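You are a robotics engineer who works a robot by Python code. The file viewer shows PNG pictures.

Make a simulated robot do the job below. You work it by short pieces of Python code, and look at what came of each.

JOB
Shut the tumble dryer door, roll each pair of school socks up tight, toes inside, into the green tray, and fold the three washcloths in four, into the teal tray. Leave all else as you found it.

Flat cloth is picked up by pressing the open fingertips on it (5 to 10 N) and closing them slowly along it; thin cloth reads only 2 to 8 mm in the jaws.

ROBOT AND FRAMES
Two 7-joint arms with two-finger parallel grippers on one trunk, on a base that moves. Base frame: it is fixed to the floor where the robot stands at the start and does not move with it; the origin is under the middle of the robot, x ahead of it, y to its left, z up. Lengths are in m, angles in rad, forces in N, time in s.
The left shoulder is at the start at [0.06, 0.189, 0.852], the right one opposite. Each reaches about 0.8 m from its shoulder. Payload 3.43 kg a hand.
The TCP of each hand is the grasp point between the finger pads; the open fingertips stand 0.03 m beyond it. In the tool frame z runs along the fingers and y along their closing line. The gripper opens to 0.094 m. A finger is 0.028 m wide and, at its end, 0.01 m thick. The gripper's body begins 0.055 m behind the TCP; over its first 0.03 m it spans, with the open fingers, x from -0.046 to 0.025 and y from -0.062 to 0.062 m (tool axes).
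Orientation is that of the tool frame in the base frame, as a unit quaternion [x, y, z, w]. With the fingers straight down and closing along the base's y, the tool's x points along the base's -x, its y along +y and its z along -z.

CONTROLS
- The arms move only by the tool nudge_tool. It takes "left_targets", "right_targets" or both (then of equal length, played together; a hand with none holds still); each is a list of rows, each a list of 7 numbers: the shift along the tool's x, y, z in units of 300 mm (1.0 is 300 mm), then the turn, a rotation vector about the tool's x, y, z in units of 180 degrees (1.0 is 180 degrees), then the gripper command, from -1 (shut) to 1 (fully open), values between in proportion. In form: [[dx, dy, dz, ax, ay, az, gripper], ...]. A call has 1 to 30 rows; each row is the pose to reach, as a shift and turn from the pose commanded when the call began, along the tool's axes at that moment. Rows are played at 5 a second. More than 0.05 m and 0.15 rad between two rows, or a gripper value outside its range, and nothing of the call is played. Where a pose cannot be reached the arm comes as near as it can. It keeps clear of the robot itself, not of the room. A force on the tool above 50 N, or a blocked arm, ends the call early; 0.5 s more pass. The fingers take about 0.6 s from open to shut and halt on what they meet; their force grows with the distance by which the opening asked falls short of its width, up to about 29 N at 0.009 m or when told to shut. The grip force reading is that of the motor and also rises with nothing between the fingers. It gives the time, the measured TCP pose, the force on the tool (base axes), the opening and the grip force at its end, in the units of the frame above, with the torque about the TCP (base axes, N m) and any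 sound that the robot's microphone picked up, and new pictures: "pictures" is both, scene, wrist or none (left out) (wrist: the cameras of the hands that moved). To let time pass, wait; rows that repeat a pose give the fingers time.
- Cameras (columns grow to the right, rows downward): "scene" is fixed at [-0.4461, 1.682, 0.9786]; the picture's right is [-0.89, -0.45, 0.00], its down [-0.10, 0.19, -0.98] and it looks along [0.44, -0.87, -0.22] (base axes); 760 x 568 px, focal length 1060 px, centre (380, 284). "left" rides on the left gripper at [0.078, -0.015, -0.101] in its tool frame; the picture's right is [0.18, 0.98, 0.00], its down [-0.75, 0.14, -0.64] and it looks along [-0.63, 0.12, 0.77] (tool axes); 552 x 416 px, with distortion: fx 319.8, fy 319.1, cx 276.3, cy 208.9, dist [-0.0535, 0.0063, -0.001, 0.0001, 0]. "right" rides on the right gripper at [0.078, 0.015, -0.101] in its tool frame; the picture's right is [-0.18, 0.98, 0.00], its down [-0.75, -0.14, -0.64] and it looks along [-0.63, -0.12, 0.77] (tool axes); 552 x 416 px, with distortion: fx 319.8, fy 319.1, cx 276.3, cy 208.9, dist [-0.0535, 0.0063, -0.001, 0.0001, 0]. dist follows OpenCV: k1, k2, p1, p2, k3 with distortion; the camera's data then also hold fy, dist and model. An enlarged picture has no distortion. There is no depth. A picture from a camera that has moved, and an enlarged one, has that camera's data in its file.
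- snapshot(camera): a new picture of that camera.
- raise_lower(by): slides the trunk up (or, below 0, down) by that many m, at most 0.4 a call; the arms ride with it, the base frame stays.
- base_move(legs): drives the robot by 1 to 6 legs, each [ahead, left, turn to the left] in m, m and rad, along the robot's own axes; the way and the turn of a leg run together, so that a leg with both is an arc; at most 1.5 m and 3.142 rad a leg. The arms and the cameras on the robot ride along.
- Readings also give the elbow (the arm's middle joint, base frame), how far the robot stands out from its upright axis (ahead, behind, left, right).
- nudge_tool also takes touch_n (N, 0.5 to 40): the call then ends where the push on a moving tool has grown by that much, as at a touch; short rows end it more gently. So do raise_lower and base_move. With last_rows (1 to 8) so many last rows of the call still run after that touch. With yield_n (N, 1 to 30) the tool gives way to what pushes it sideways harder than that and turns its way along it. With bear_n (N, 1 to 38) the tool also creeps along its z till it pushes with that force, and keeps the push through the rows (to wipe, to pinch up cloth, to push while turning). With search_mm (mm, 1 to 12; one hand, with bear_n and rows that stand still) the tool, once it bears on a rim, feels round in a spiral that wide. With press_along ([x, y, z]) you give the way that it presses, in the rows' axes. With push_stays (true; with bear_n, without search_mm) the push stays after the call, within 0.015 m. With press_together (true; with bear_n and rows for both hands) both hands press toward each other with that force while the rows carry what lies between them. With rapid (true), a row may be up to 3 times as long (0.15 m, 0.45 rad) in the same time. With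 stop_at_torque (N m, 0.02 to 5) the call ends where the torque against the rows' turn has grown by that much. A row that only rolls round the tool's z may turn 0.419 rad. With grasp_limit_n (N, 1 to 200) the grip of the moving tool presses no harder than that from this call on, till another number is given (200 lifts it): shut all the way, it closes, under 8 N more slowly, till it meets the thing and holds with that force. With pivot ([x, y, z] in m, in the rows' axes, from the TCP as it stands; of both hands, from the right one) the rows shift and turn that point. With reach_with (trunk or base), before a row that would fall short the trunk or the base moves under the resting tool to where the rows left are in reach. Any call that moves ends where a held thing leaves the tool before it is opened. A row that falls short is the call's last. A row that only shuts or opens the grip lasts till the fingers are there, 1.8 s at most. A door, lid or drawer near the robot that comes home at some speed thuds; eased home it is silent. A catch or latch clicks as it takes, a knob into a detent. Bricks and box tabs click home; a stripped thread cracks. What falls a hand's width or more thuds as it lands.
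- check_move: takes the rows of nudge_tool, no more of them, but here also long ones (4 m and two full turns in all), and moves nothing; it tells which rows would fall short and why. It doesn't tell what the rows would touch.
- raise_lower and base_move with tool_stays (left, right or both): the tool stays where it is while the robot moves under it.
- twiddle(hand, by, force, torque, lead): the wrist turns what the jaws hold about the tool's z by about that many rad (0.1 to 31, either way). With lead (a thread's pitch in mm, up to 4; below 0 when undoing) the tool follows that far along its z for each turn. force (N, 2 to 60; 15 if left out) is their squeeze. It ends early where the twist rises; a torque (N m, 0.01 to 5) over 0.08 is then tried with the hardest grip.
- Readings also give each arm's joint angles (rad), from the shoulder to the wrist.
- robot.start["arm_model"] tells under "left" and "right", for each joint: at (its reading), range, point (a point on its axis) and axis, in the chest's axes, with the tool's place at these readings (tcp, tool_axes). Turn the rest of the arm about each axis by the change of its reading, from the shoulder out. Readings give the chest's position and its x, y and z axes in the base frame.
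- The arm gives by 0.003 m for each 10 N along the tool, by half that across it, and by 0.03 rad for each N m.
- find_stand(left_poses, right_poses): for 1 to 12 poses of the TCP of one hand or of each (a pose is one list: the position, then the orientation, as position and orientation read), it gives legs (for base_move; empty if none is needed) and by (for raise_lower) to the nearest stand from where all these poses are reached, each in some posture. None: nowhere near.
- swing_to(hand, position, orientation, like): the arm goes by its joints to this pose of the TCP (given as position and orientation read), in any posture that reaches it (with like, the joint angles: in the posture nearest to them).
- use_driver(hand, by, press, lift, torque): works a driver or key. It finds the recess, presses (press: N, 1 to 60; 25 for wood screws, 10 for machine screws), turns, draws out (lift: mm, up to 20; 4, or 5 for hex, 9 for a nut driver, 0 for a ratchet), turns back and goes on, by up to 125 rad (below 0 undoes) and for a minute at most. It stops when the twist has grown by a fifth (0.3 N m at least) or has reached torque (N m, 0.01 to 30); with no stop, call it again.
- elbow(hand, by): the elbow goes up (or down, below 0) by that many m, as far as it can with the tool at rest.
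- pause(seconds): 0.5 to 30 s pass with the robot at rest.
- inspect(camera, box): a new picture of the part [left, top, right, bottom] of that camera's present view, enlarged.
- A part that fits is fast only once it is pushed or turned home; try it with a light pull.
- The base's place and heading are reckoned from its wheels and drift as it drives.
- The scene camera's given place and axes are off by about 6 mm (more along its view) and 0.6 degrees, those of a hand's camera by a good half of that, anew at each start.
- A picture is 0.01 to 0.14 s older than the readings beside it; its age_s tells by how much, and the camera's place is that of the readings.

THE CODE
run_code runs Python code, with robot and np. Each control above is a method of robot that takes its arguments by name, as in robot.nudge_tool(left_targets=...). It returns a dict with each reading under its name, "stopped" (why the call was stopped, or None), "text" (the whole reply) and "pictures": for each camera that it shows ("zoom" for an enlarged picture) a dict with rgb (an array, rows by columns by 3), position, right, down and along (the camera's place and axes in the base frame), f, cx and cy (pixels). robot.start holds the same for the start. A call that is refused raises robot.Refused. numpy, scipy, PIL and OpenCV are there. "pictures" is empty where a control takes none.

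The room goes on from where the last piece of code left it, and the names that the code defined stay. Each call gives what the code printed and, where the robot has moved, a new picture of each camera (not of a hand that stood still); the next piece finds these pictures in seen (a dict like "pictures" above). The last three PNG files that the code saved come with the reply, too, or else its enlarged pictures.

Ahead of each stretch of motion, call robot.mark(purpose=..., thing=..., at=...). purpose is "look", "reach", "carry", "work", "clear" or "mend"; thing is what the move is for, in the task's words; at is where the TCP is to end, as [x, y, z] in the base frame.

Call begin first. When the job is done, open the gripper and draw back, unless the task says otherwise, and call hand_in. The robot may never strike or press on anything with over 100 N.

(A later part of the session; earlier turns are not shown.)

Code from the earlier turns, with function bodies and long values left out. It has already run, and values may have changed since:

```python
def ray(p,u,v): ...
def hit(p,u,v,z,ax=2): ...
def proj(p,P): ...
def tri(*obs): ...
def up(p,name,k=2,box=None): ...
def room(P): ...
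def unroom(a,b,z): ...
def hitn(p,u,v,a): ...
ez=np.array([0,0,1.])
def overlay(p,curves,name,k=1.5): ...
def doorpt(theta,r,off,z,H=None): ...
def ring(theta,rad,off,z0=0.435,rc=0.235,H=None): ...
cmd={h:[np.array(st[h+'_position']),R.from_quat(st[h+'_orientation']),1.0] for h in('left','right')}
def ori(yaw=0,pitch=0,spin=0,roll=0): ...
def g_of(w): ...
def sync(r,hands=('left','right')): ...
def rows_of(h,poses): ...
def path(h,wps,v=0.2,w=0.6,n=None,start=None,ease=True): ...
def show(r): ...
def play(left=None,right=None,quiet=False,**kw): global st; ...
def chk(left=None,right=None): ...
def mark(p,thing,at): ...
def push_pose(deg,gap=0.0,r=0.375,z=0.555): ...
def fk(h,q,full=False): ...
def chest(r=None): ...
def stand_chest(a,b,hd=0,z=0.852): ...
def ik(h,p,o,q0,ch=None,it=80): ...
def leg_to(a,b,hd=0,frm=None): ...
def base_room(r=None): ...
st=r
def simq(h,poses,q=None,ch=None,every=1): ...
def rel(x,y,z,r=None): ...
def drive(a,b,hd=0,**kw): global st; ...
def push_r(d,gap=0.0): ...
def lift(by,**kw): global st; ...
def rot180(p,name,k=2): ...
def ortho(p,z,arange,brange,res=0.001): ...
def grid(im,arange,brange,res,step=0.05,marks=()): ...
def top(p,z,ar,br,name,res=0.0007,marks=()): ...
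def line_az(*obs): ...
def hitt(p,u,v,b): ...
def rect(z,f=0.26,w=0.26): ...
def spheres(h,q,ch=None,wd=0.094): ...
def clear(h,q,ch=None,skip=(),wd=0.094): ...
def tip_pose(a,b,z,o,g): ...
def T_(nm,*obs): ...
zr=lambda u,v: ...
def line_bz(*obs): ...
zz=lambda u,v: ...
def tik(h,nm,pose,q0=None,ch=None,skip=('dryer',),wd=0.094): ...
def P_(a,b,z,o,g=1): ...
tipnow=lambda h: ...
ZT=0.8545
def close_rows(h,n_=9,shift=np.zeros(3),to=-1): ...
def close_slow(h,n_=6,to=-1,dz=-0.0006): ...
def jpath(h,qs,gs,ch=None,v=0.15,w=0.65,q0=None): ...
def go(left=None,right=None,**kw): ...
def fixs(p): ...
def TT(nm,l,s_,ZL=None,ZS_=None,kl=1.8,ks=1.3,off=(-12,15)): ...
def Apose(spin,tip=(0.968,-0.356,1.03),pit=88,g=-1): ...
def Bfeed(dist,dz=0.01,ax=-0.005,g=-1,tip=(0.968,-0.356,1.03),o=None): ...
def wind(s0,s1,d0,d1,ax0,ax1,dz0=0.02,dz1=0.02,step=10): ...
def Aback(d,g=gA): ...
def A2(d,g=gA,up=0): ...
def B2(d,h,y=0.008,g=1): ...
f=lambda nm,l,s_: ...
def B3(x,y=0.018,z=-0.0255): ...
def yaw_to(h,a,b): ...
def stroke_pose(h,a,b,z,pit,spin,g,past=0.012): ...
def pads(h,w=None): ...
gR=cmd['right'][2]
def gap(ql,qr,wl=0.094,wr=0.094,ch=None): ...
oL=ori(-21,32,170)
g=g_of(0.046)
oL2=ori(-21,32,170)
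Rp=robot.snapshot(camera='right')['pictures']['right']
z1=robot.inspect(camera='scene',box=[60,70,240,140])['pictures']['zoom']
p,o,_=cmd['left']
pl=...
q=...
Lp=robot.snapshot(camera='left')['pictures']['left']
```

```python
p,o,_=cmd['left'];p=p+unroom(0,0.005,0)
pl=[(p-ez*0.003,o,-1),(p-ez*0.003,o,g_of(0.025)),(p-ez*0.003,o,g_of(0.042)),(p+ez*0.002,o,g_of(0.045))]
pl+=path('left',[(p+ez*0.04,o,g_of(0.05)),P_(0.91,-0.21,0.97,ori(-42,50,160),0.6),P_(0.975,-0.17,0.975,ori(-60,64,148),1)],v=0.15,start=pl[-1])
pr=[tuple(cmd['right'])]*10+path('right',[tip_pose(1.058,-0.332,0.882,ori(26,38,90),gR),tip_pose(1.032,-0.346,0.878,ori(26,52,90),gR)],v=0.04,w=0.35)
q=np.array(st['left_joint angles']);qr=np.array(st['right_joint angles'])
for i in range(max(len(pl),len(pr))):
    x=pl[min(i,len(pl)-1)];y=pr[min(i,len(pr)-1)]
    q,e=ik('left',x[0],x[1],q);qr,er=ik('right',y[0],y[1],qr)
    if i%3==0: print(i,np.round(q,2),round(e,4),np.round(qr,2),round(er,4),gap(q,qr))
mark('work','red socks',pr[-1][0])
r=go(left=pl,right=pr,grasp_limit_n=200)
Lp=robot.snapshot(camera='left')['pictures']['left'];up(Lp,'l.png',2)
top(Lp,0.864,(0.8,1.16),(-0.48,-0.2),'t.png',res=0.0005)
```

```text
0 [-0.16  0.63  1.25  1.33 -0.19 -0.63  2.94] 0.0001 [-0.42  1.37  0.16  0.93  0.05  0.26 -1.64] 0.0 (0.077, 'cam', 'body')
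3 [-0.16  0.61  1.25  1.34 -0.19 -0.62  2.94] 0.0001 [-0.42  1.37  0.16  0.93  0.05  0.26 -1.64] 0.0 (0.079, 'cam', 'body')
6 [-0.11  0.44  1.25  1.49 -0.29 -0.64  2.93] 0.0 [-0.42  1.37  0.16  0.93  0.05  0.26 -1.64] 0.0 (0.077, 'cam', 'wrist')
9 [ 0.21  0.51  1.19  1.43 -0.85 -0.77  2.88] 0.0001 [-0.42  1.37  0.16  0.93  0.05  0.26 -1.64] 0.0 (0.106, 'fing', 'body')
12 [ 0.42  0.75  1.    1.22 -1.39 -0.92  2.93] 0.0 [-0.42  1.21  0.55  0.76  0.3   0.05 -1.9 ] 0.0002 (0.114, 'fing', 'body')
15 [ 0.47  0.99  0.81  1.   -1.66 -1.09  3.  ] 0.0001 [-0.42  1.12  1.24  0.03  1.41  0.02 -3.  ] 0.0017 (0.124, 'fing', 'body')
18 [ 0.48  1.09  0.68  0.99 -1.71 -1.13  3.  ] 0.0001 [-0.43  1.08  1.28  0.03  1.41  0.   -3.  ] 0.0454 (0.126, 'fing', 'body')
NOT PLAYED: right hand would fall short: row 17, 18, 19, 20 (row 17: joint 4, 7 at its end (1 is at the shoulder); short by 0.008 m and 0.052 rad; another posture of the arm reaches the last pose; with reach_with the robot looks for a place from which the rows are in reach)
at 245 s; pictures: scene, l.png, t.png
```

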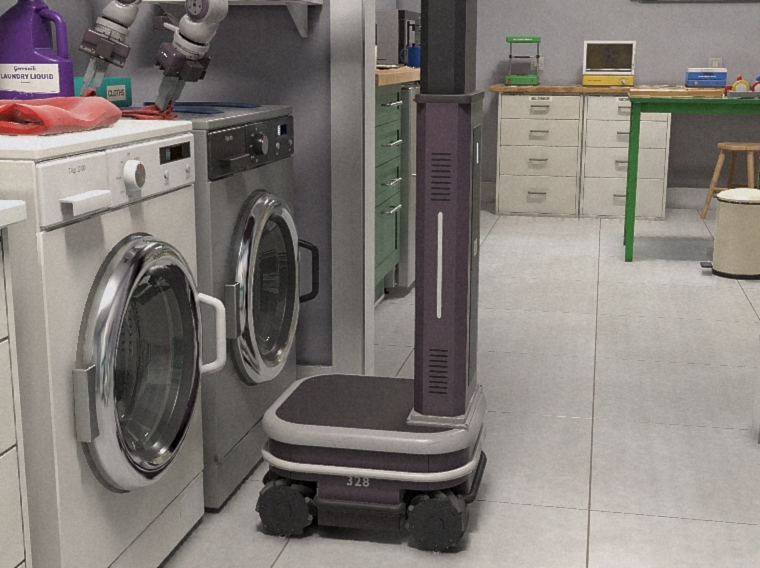

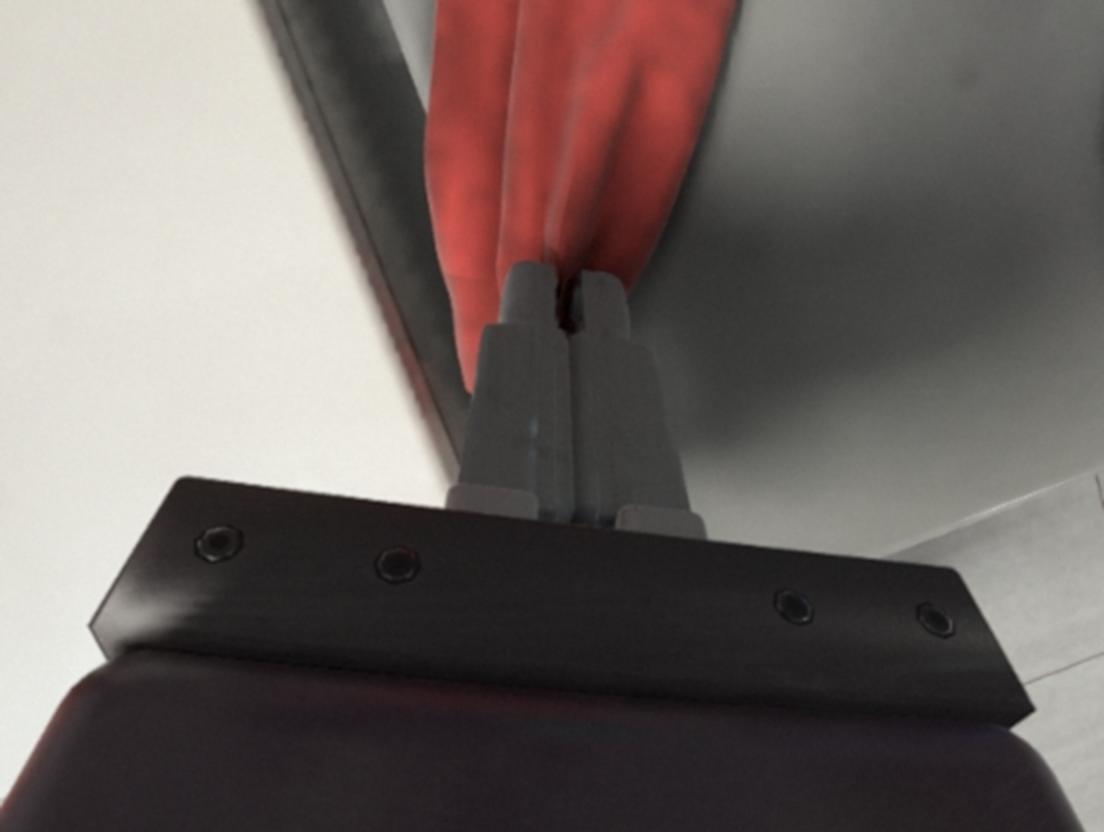

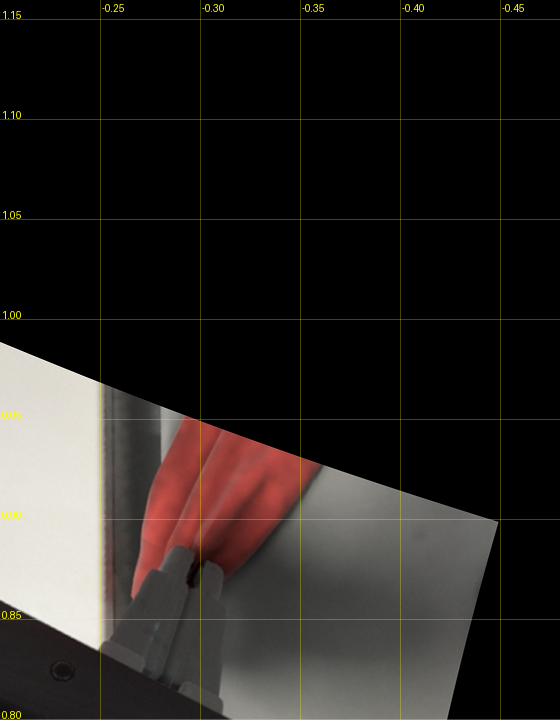

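```python
def ipose(h,a,b,z,pit,spin,g,dy=0): return tip_pose(a,b,z,ori(yaw_to(h,a,b)+dy,pit,spin),g)
for pit,(a,b,z) in [(10,(1.04,-0.34,0.89)),(24,(1.062,-0.33,0.895)),(52,(1.032,-0.346,0.878))]:
    tik('right',pit,ipose('right',a,b,z,pit,91,gR),np.array([-0.42,1.37,0.16,0.93,0,0.2 if pit<30 else -0.6,-1.6]))
pr0=path('right',[ipose('right',1.061,-0.331,0.888,30,91,gR),ipose('right',1.057,-0.333,0.882,39,91,gR),ipose('right',1.032,-0.345,0.878,52,91,gR)],v=0.04,w=0.35)
simq('right',pr0);chk(right=pr0)
```

```text
10 [-0.43  1.51  0.03  0.77  0.    0.66 -1.59] 0.0 {}
24 [-0.43  1.37  0.16  0.93 -0.    0.26 -1.59] 0.0 {}
52 [-0.42  1.3   0.4   1.26  0.   -0.73 -1.59] 0.0 {}
0 [-0.42  1.35  0.19  0.96  0.05  0.18 -1.64] 0.0002
1 [-0.43  1.34  0.22  0.99  0.03  0.09 -1.62] 0.0001
2 [-0.43  1.32  0.26  1.02  0.03 -0.02 -1.62] 0.0001
3 [-0.43  1.3   0.3   1.06  0.01 -0.14 -1.59] 0.0001
4 [-0.43  1.29  0.34  1.09  0.   -0.27 -1.59] 0.0
5 [-0.43  1.28  0.38  1.11  0.   -0.38 -1.59] 0.0
6 [-0.43  1.27  0.42  1.14  0.   -0.48 -1.59] 0.0
7 [-0.43  1.27  0.45  1.16  0.   -0.57 -1.59] 0.0
8 [-0.43  1.27  0.47  1.17  0.   -0.64 -1.59] 0.0
9 [-0.43  1.26  0.49  1.18  0.   -0.71 -1.59] 0.0
every row is in reach
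at 245 s; pictures: scene
```

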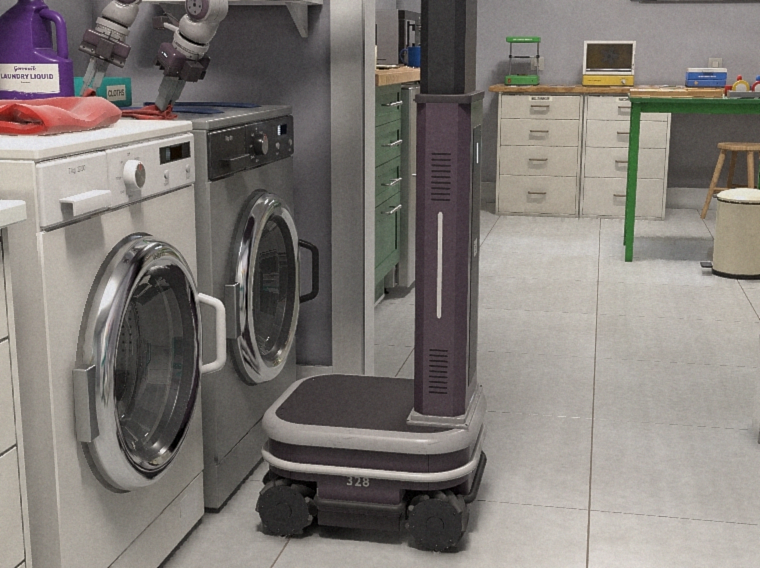

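```python
pr=[tuple(cmd['right'])]*9+pr0
mark('work','red socks',pr[-1][0])
r=go(left=pl,right=pr,grasp_limit_n=200)
Lp=robot.snapshot(camera='left')['pictures']['left'];up(Lp,'l.png',2)
top(Lp,0.864,(0.8,1.16),(-0.48,-0.2),'t.png',res=0.0005)
```

```text
t=250.5 stopped=None
 left: room[ 0.9735 -0.1687  0.9741] F[ 0.3 -0.6  1. ] w=0.0915 gf=0.0 q[ 0.48  1.06  0.74  0.96 -1.71 -1.14  3.01]
 right: room[ 1.0109 -0.3556  0.8932] F[-1.3  0.2 -0.7] w=0.0066 gf=12.7 q[-0.42  1.11  0.88  0.84 -0.03 -0.59 -1.57]
 | left joints allow a turn about the tool's z of: [6.283, 0.0] | right joints allow a turn about the tool's z of: [4.538, -1.396]
at 251 s; pictures: scene, right, left, l.png, t.png
```

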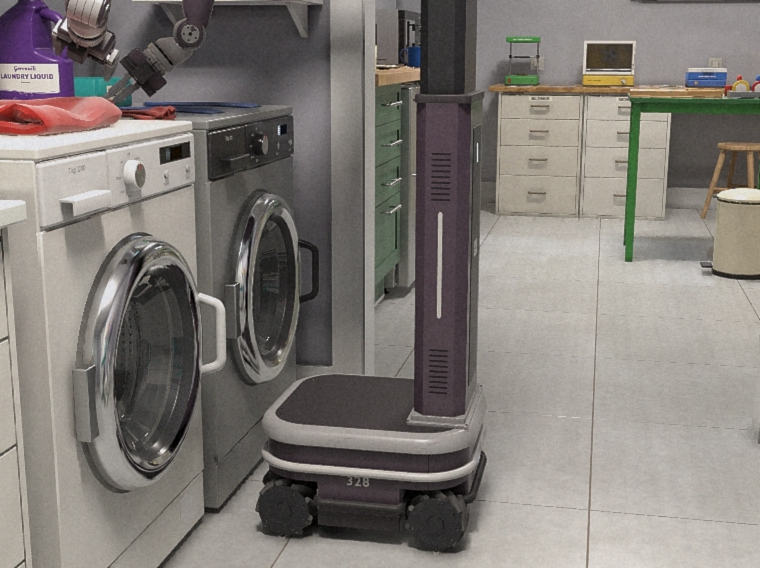

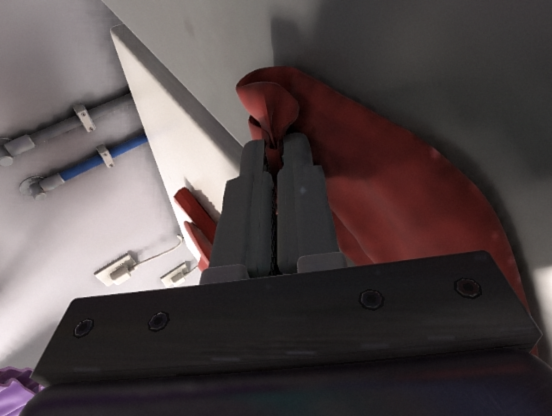

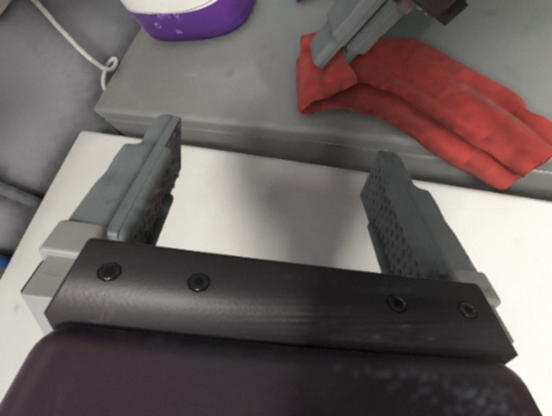

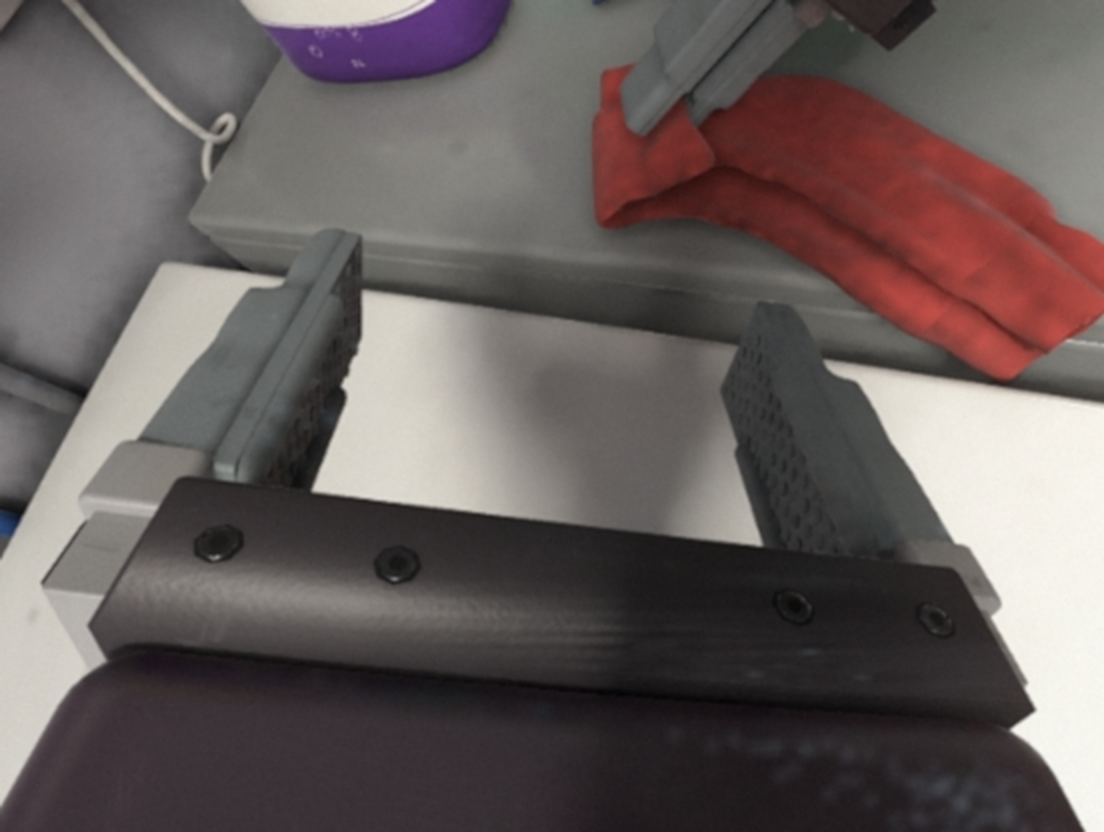

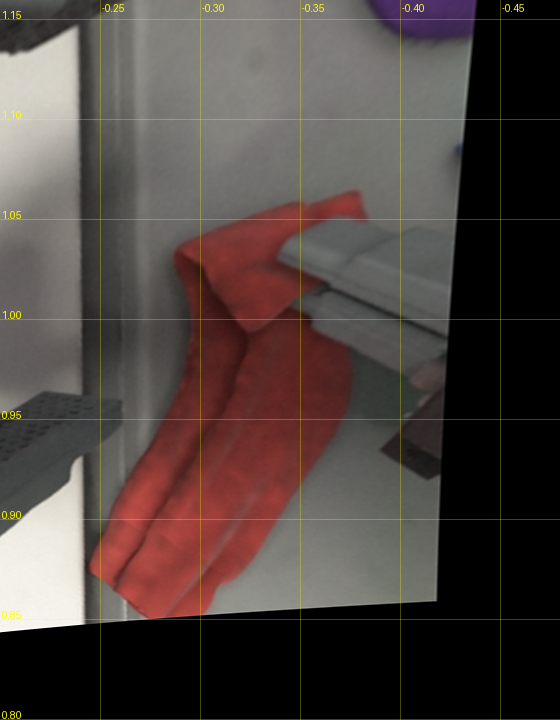

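```python
z2=robot.inspect(camera='left',box=[270,10,430,130])['pictures']['zoom'];up(z2,'z2.png',1.8)
z3=robot.inspect(camera='right',box=[200,50,380,185])['pictures']['zoom'];up(z3,'z3.png',1.8)
z1=robot.inspect(camera='scene',box=[80,70,200,130])['pictures']['zoom'];up(z1,'z1.png',1.4)
print(tipnow('right'))
```

```text
[ 1.0322 -0.3456  0.8746]
at 251 s; pictures: z2.png, z3.png, z1.png
```

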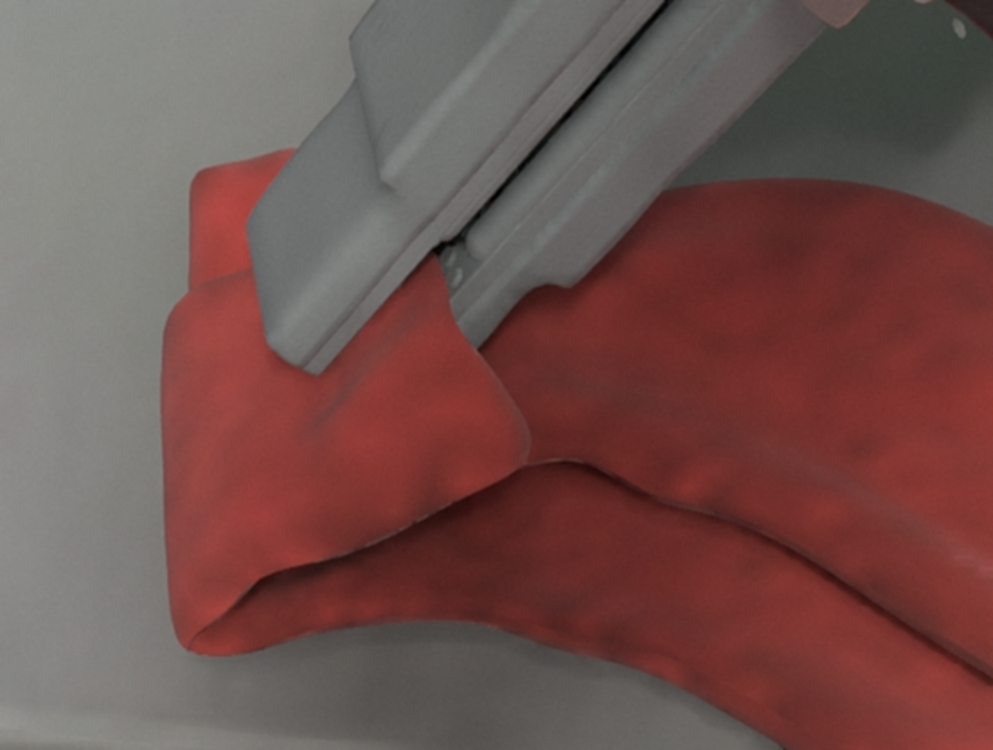

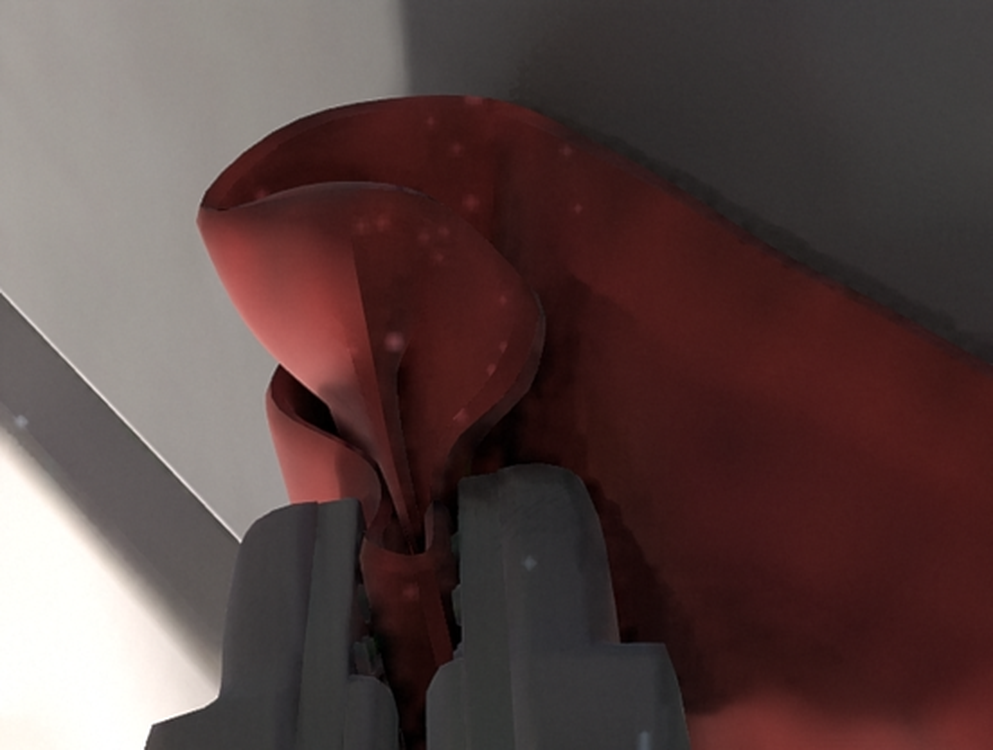

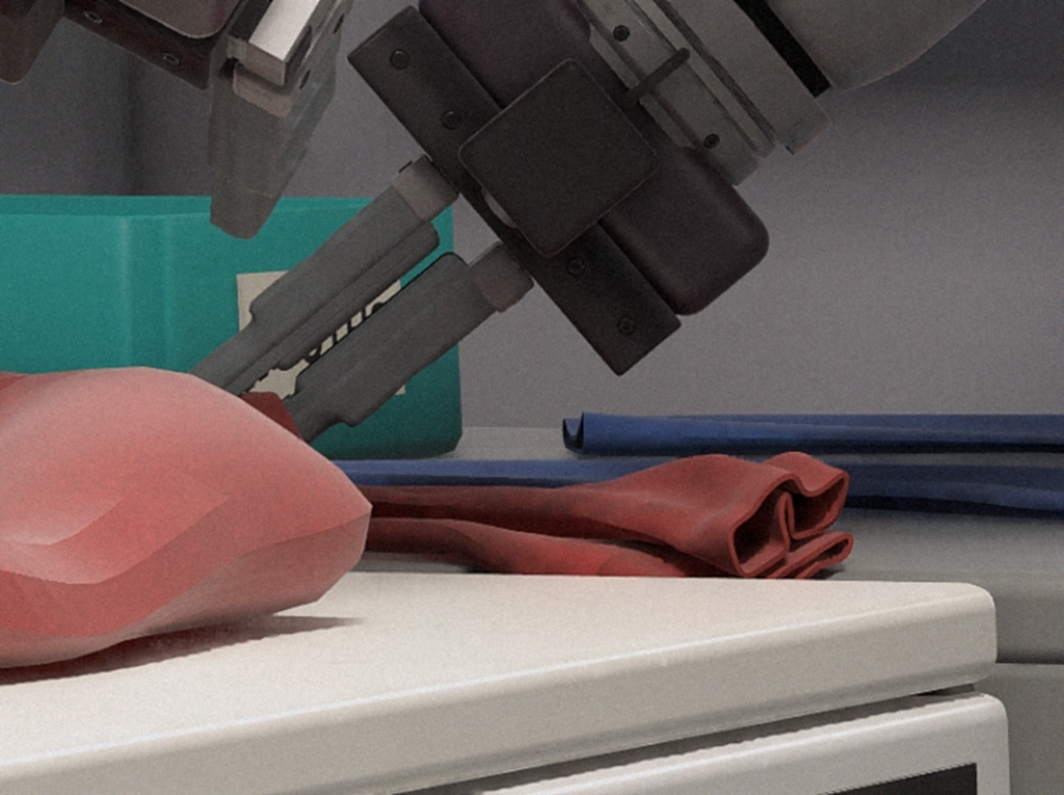

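```python
p,o,_=cmd['right'];yv=o.apply([0,1,0]);yv=yv*np.sign(yv[2]);zv=o.apply([0,0,1])
p1=p+yv*0.005
pr=[(p+yv*0.002,o,g_of(0.012)),(p1,o,g_of(0.02)),(p1,o,g_of(0.02))]
pr+=path('right',[(p1-zv*0.02-ez*0.004,o,g_of(0.02)),(p1-zv*0.05+ez*0.005,o,g_of(0.024))],v=0.05,start=pr[-1])
mark('clear','red socks',pr[-1][0])
r=go(right=pr)
z2=robot.inspect(camera='left',box=[270,10,470,160])['pictures']['zoom'];up(z2,'z2.png',1.8)
Rp=robot.snapshot(camera='right')['pictures']['right'];up(Rp,'r.png',2)
```

```text
t=252.8 stopped=None
 left: room[ 0.9735 -0.1688  0.9741] F[ 0.3 -0.6  1. ] w=0.0915 gf=0.0 q[ 0.48  1.06  0.74  0.96 -1.71 -1.14  3.01]
 right: room[ 0.9779 -0.3709  0.9328] F[-1.5  0.2 -0.9] w=0.0228 gf=0.0 q[-0.42  0.86  1.02  1.05 -0.02 -0.7  -1.57]
 | right joints allow a turn about the tool's z of: [4.538, -1.396]
at 253 s; pictures: scene, right, z2.png, r.png
```

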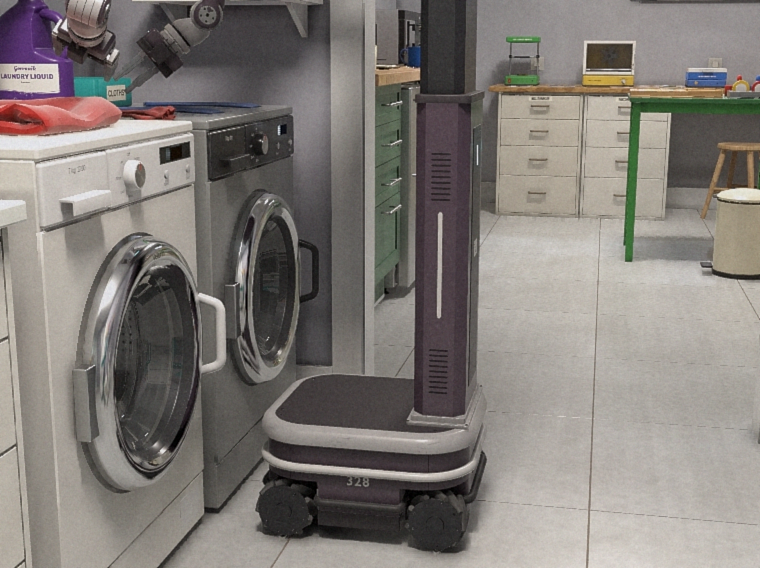

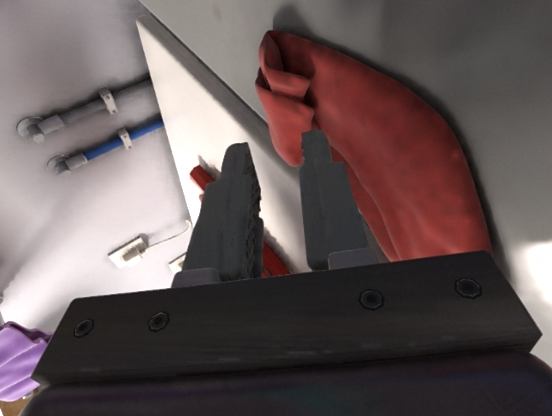

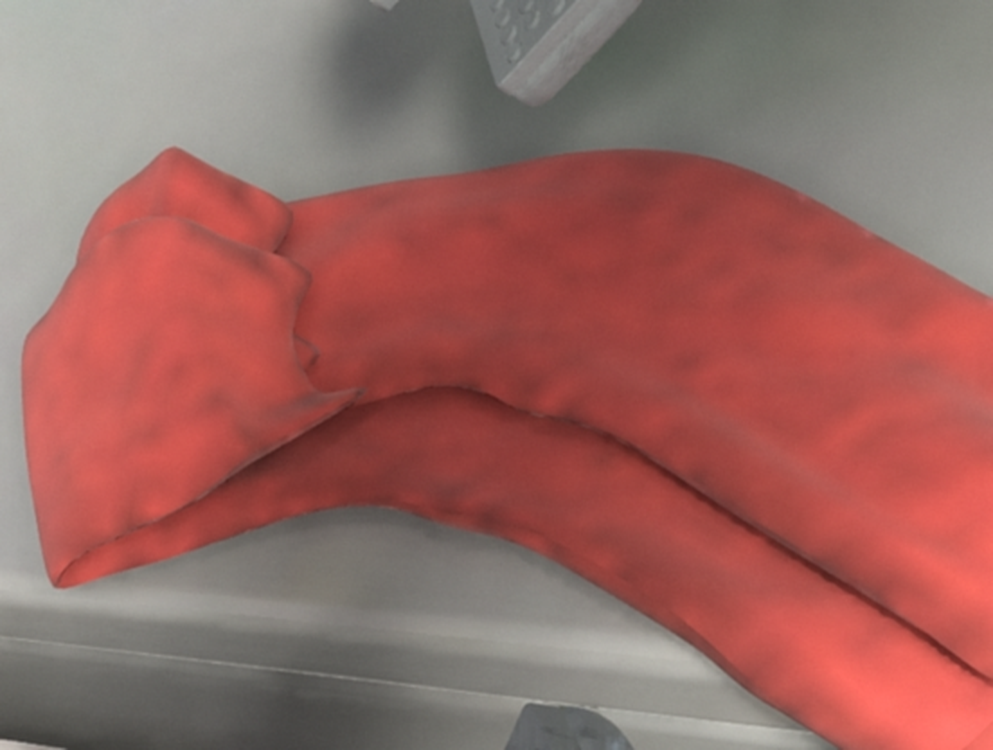

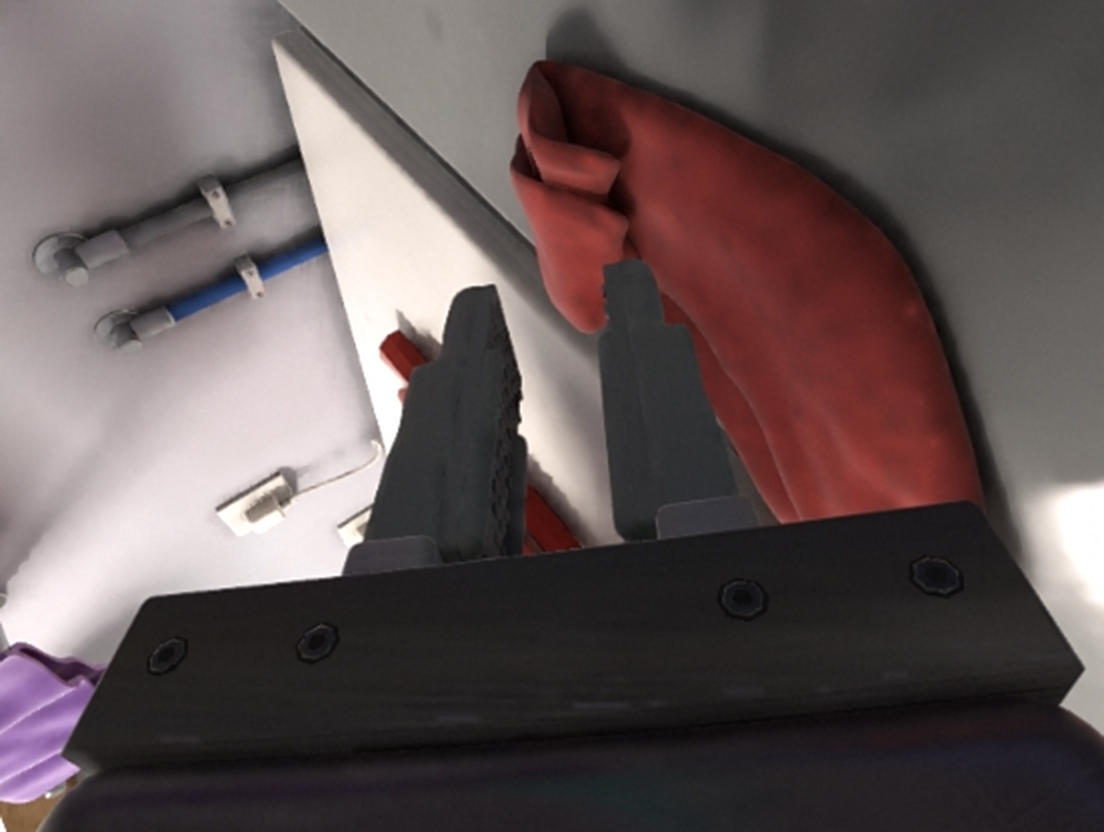

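```python
Lp=robot.snapshot(camera='left')['pictures']['left']
top(Lp,0.866,(0.83,1.1),(-0.43,-0.22),'t.png',res=0.0003)
top(Rp,0.866,(0.83,1.1),(-0.43,-0.22),'t2.png',res=0.0003)
z3=robot.inspect(camera='right',box=[220,10,400,180])['pictures']['zoom'];up(z3,'z3.png',1.8)
T_('right flap corner',(z2,175/1.8,148/1.8),(Rp,525/2,140/2))
T_('top sock tip',(z2,290/1.8,208/1.8),(Rp,620/2,160/2))
T_('bottom flap right corner',(z2,305/1.8,275/1.8),(Rp,628/2,222/2))
```

```text
right flap corner [ 1.0511 -0.3616  0.8801] [0.0017 0.0017]
top sock tip [ 1.0303 -0.3624  0.8639] [0.0004 0.0004]
bottom flap right corner [ 1.0221 -0.3458  0.864 ] [0.0003 0.0003]
at 253 s; pictures: t.png, t2.png, z3.png
```

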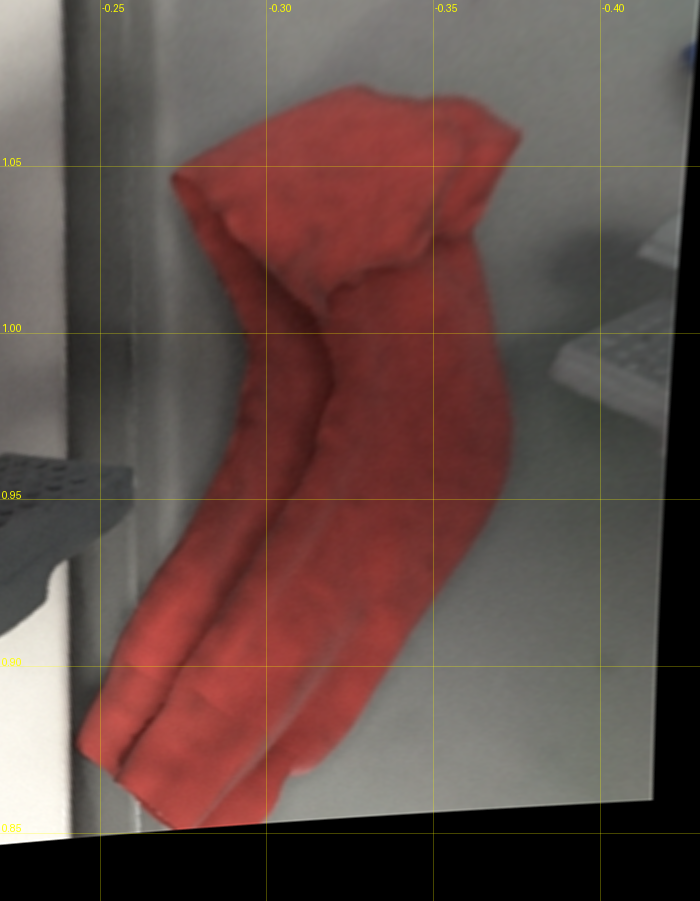

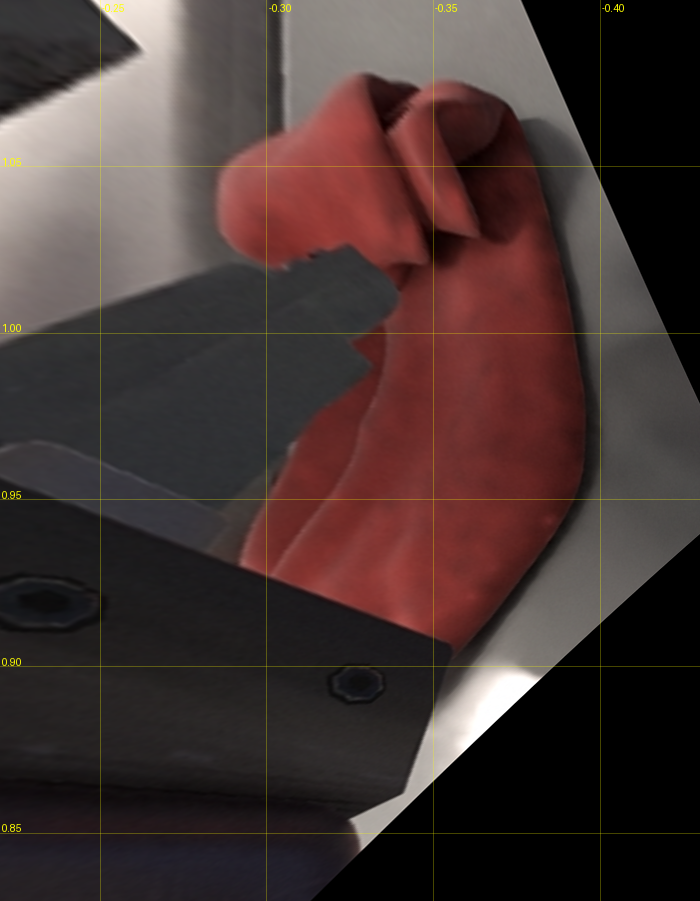

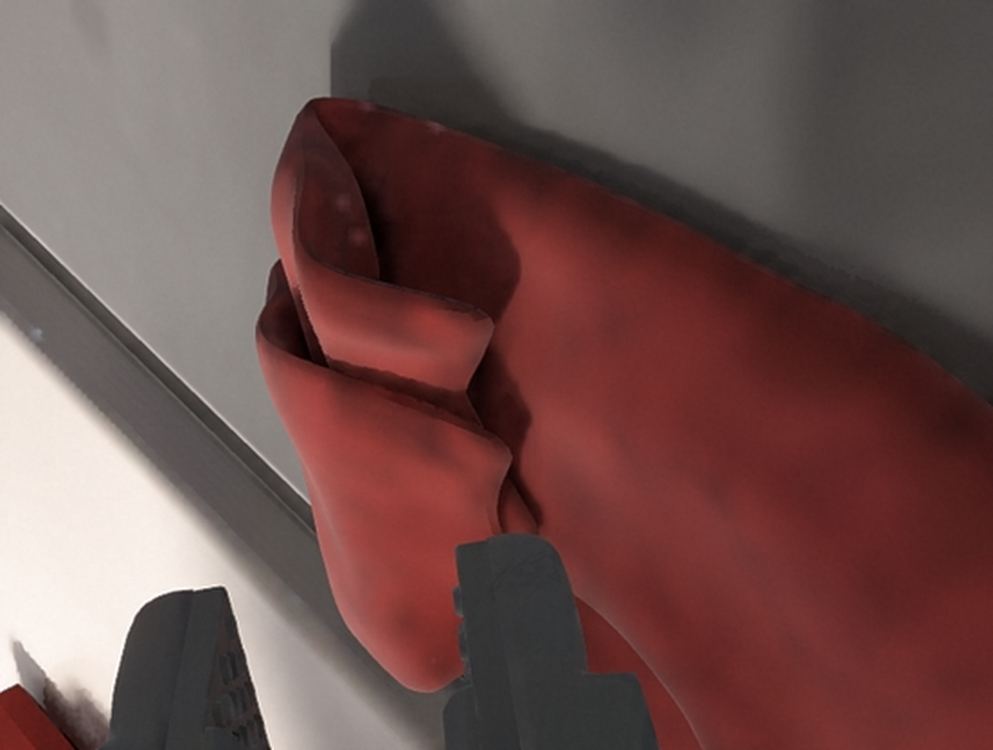

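```python
g=g_of(0.044)
for pit in (6,8,10): tik('right',pit,ipose('right',1.062,-0.333,ZT+0.013,pit,84,g),np.array([-0.42,1.5,0.0,0.8,0,0.6,-1.5]))
pr=path('right',[ipose('right',1.03,-0.347,0.915,34,88,g_of(0.036)),ipose('right',1.061,-0.333,0.897,10,84,g)],v=0.08,w=0.6)
simq('right',pr,every=2)
mark('reach','red socks',pr[-1][0])
r=go(right=pr)
Rp=robot.snapshot(camera='right')['pictures']['right'];up(Rp,'r.png',2)
z2=robot.inspect(camera='left',box=[240,0,440,150])['pictures']['zoom'];up(z2,'z2.png',1.8)
```

```text
6 [-0.42  2.   -0.28  0.2   0.    0.96 -1.47] 0.0191 {}
8 [-0.42  1.95 -0.25  0.27  0.    0.96 -1.47] 0.011 {}
10 [-0.42  1.9  -0.21  0.34  0.    0.93 -1.47] 0.0041 {}
0 [-0.42  0.85  0.97  1.05  0.   -0.57 -1.58] 0.0
2 [-0.42  0.91  0.82  0.98  0.   -0.22 -1.55] 0.0001
4 [-0.42  1.1   0.57  0.81 -0.01  0.24 -1.5 ] 0.0001
6 [-0.42  1.4   0.28  0.55 -0.    0.66 -1.48] 0.0001
7 [-0.42  1.64  0.06  0.38  0.    0.89 -1.47] 0.0002
t=255.9 stopped=None
 left: room[ 0.9737 -0.1688  0.9739] F[ 0.4 -0.8  1. ] w=0.0915 gf=0.0 q[ 0.48  1.06  0.74  0.96 -1.71 -1.14  3.01]
 right: room[ 1.058  -0.3352  0.9227] F[0.  0.1 0.3] w=0.0426 gf=0.0 q[-0.42  1.74 -0.16  0.53  0.01  0.87 -1.48]
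 | right joints allow a turn about the tool's z of: [4.363, -1.396]
at 256 s; pictures: scene, right, r.png, z2.png
```

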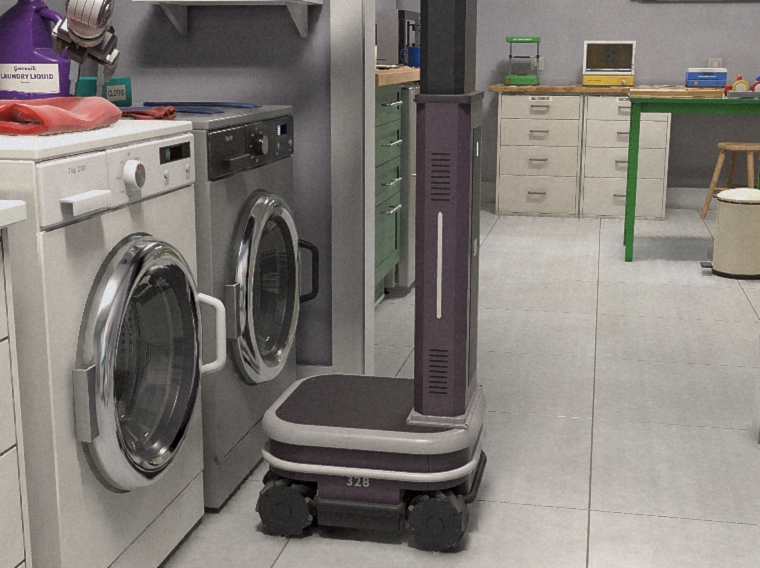

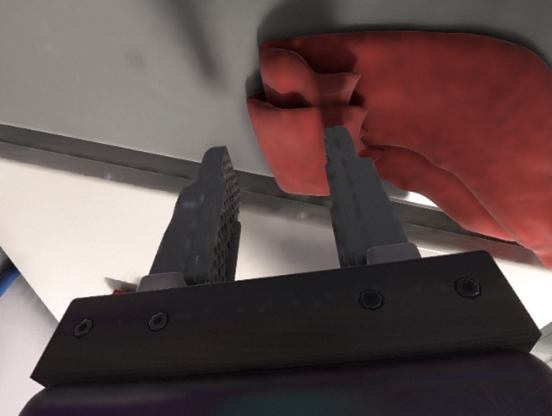

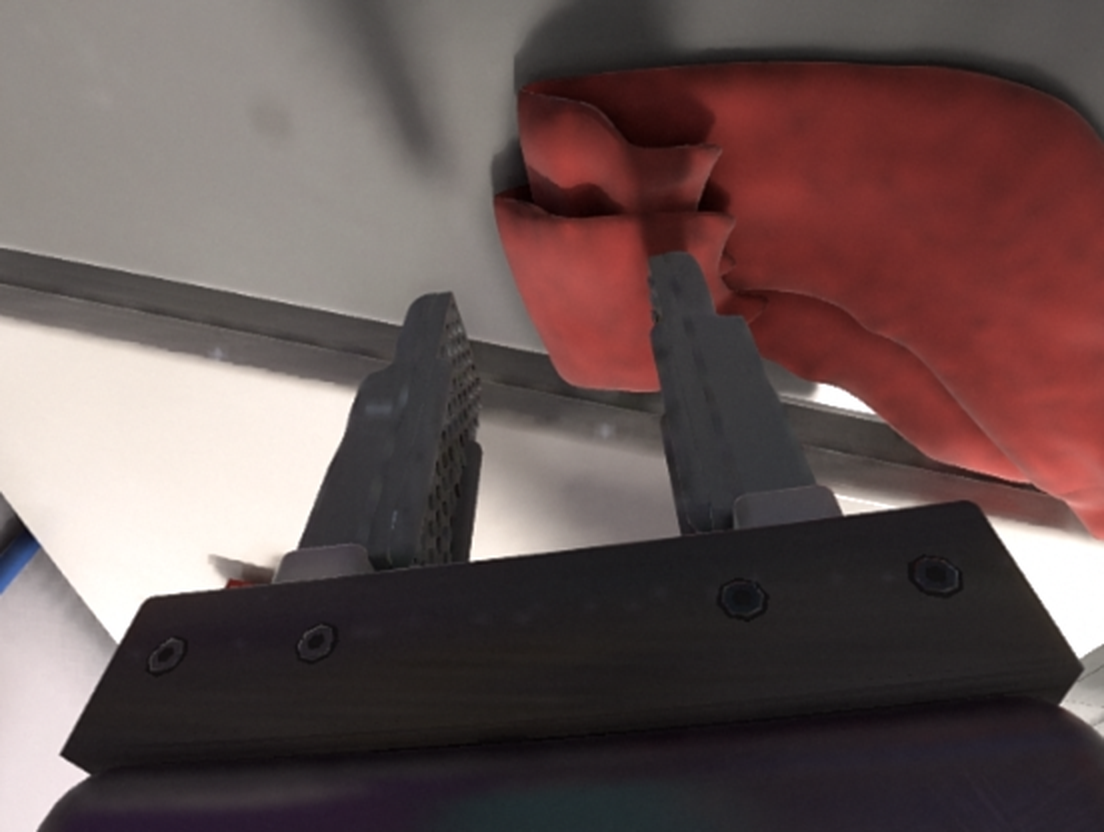

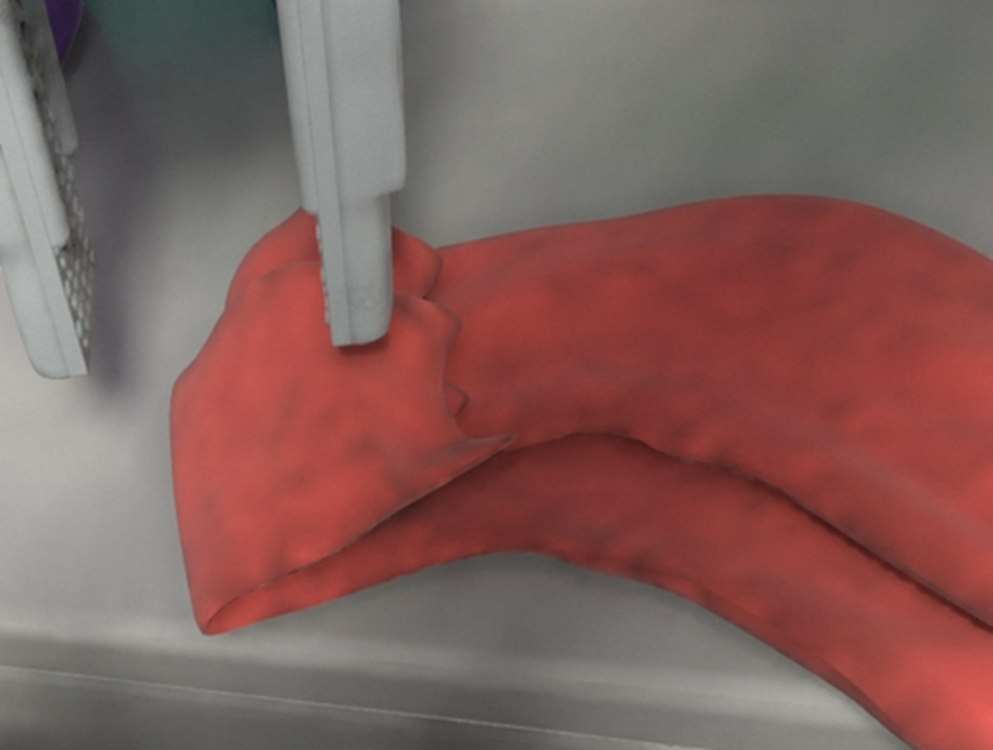

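```python
print(tipnow('right'),room(cmd['right'][0]))
g=g_of(0.04)
pr=path('right',[ipose('right',1.058,-0.335,ZT+0.016,12,84,g)],v=0.04)
e=ipose('right',1.044,-0.340,ZT+0.0135,12,84,-1)
s=pr[-1]
pr+=[(s[0]+(e[0]-s[0])*u,s[1],g+(-1-g)*u) for u in (0.25,0.5,0.75,1,1)]
mark('reach','red socks',pr[-1][0])
r=go(right=pr)
print(tipnow('right'))
Rp=robot.snapshot(camera='right')['pictures']['right'];up(Rp,'r.png',2)
z2=robot.inspect(camera='left',box=[240,0,440,150])['pictures']['zoom'];up(z2,'z2.png',1.8)
```

```text
[ 1.0625 -0.333   0.8931] [ 1.0563 -0.3351  0.9265]
t=258.1 stopped=None
 left: room[ 0.9736 -0.1687  0.974 ] F[ 0.3 -0.8  1. ] w=0.0915 gf=0.0 q[ 0.48  1.06  0.74  0.96 -1.71 -1.14  3.01]
 right: room[ 1.0388 -0.3435  0.8936] F[0.3 0.2 1.6] w=0.0045 gf=28.9 q[-0.42  1.6  -0.02  0.75  0.01  0.61 -1.48]
 | right joints allow a turn about the tool's z of: [4.363, -1.396]
[ 1.0443 -0.3408  0.8642]
at 258 s; pictures: scene, right, r.png, z2.png
```

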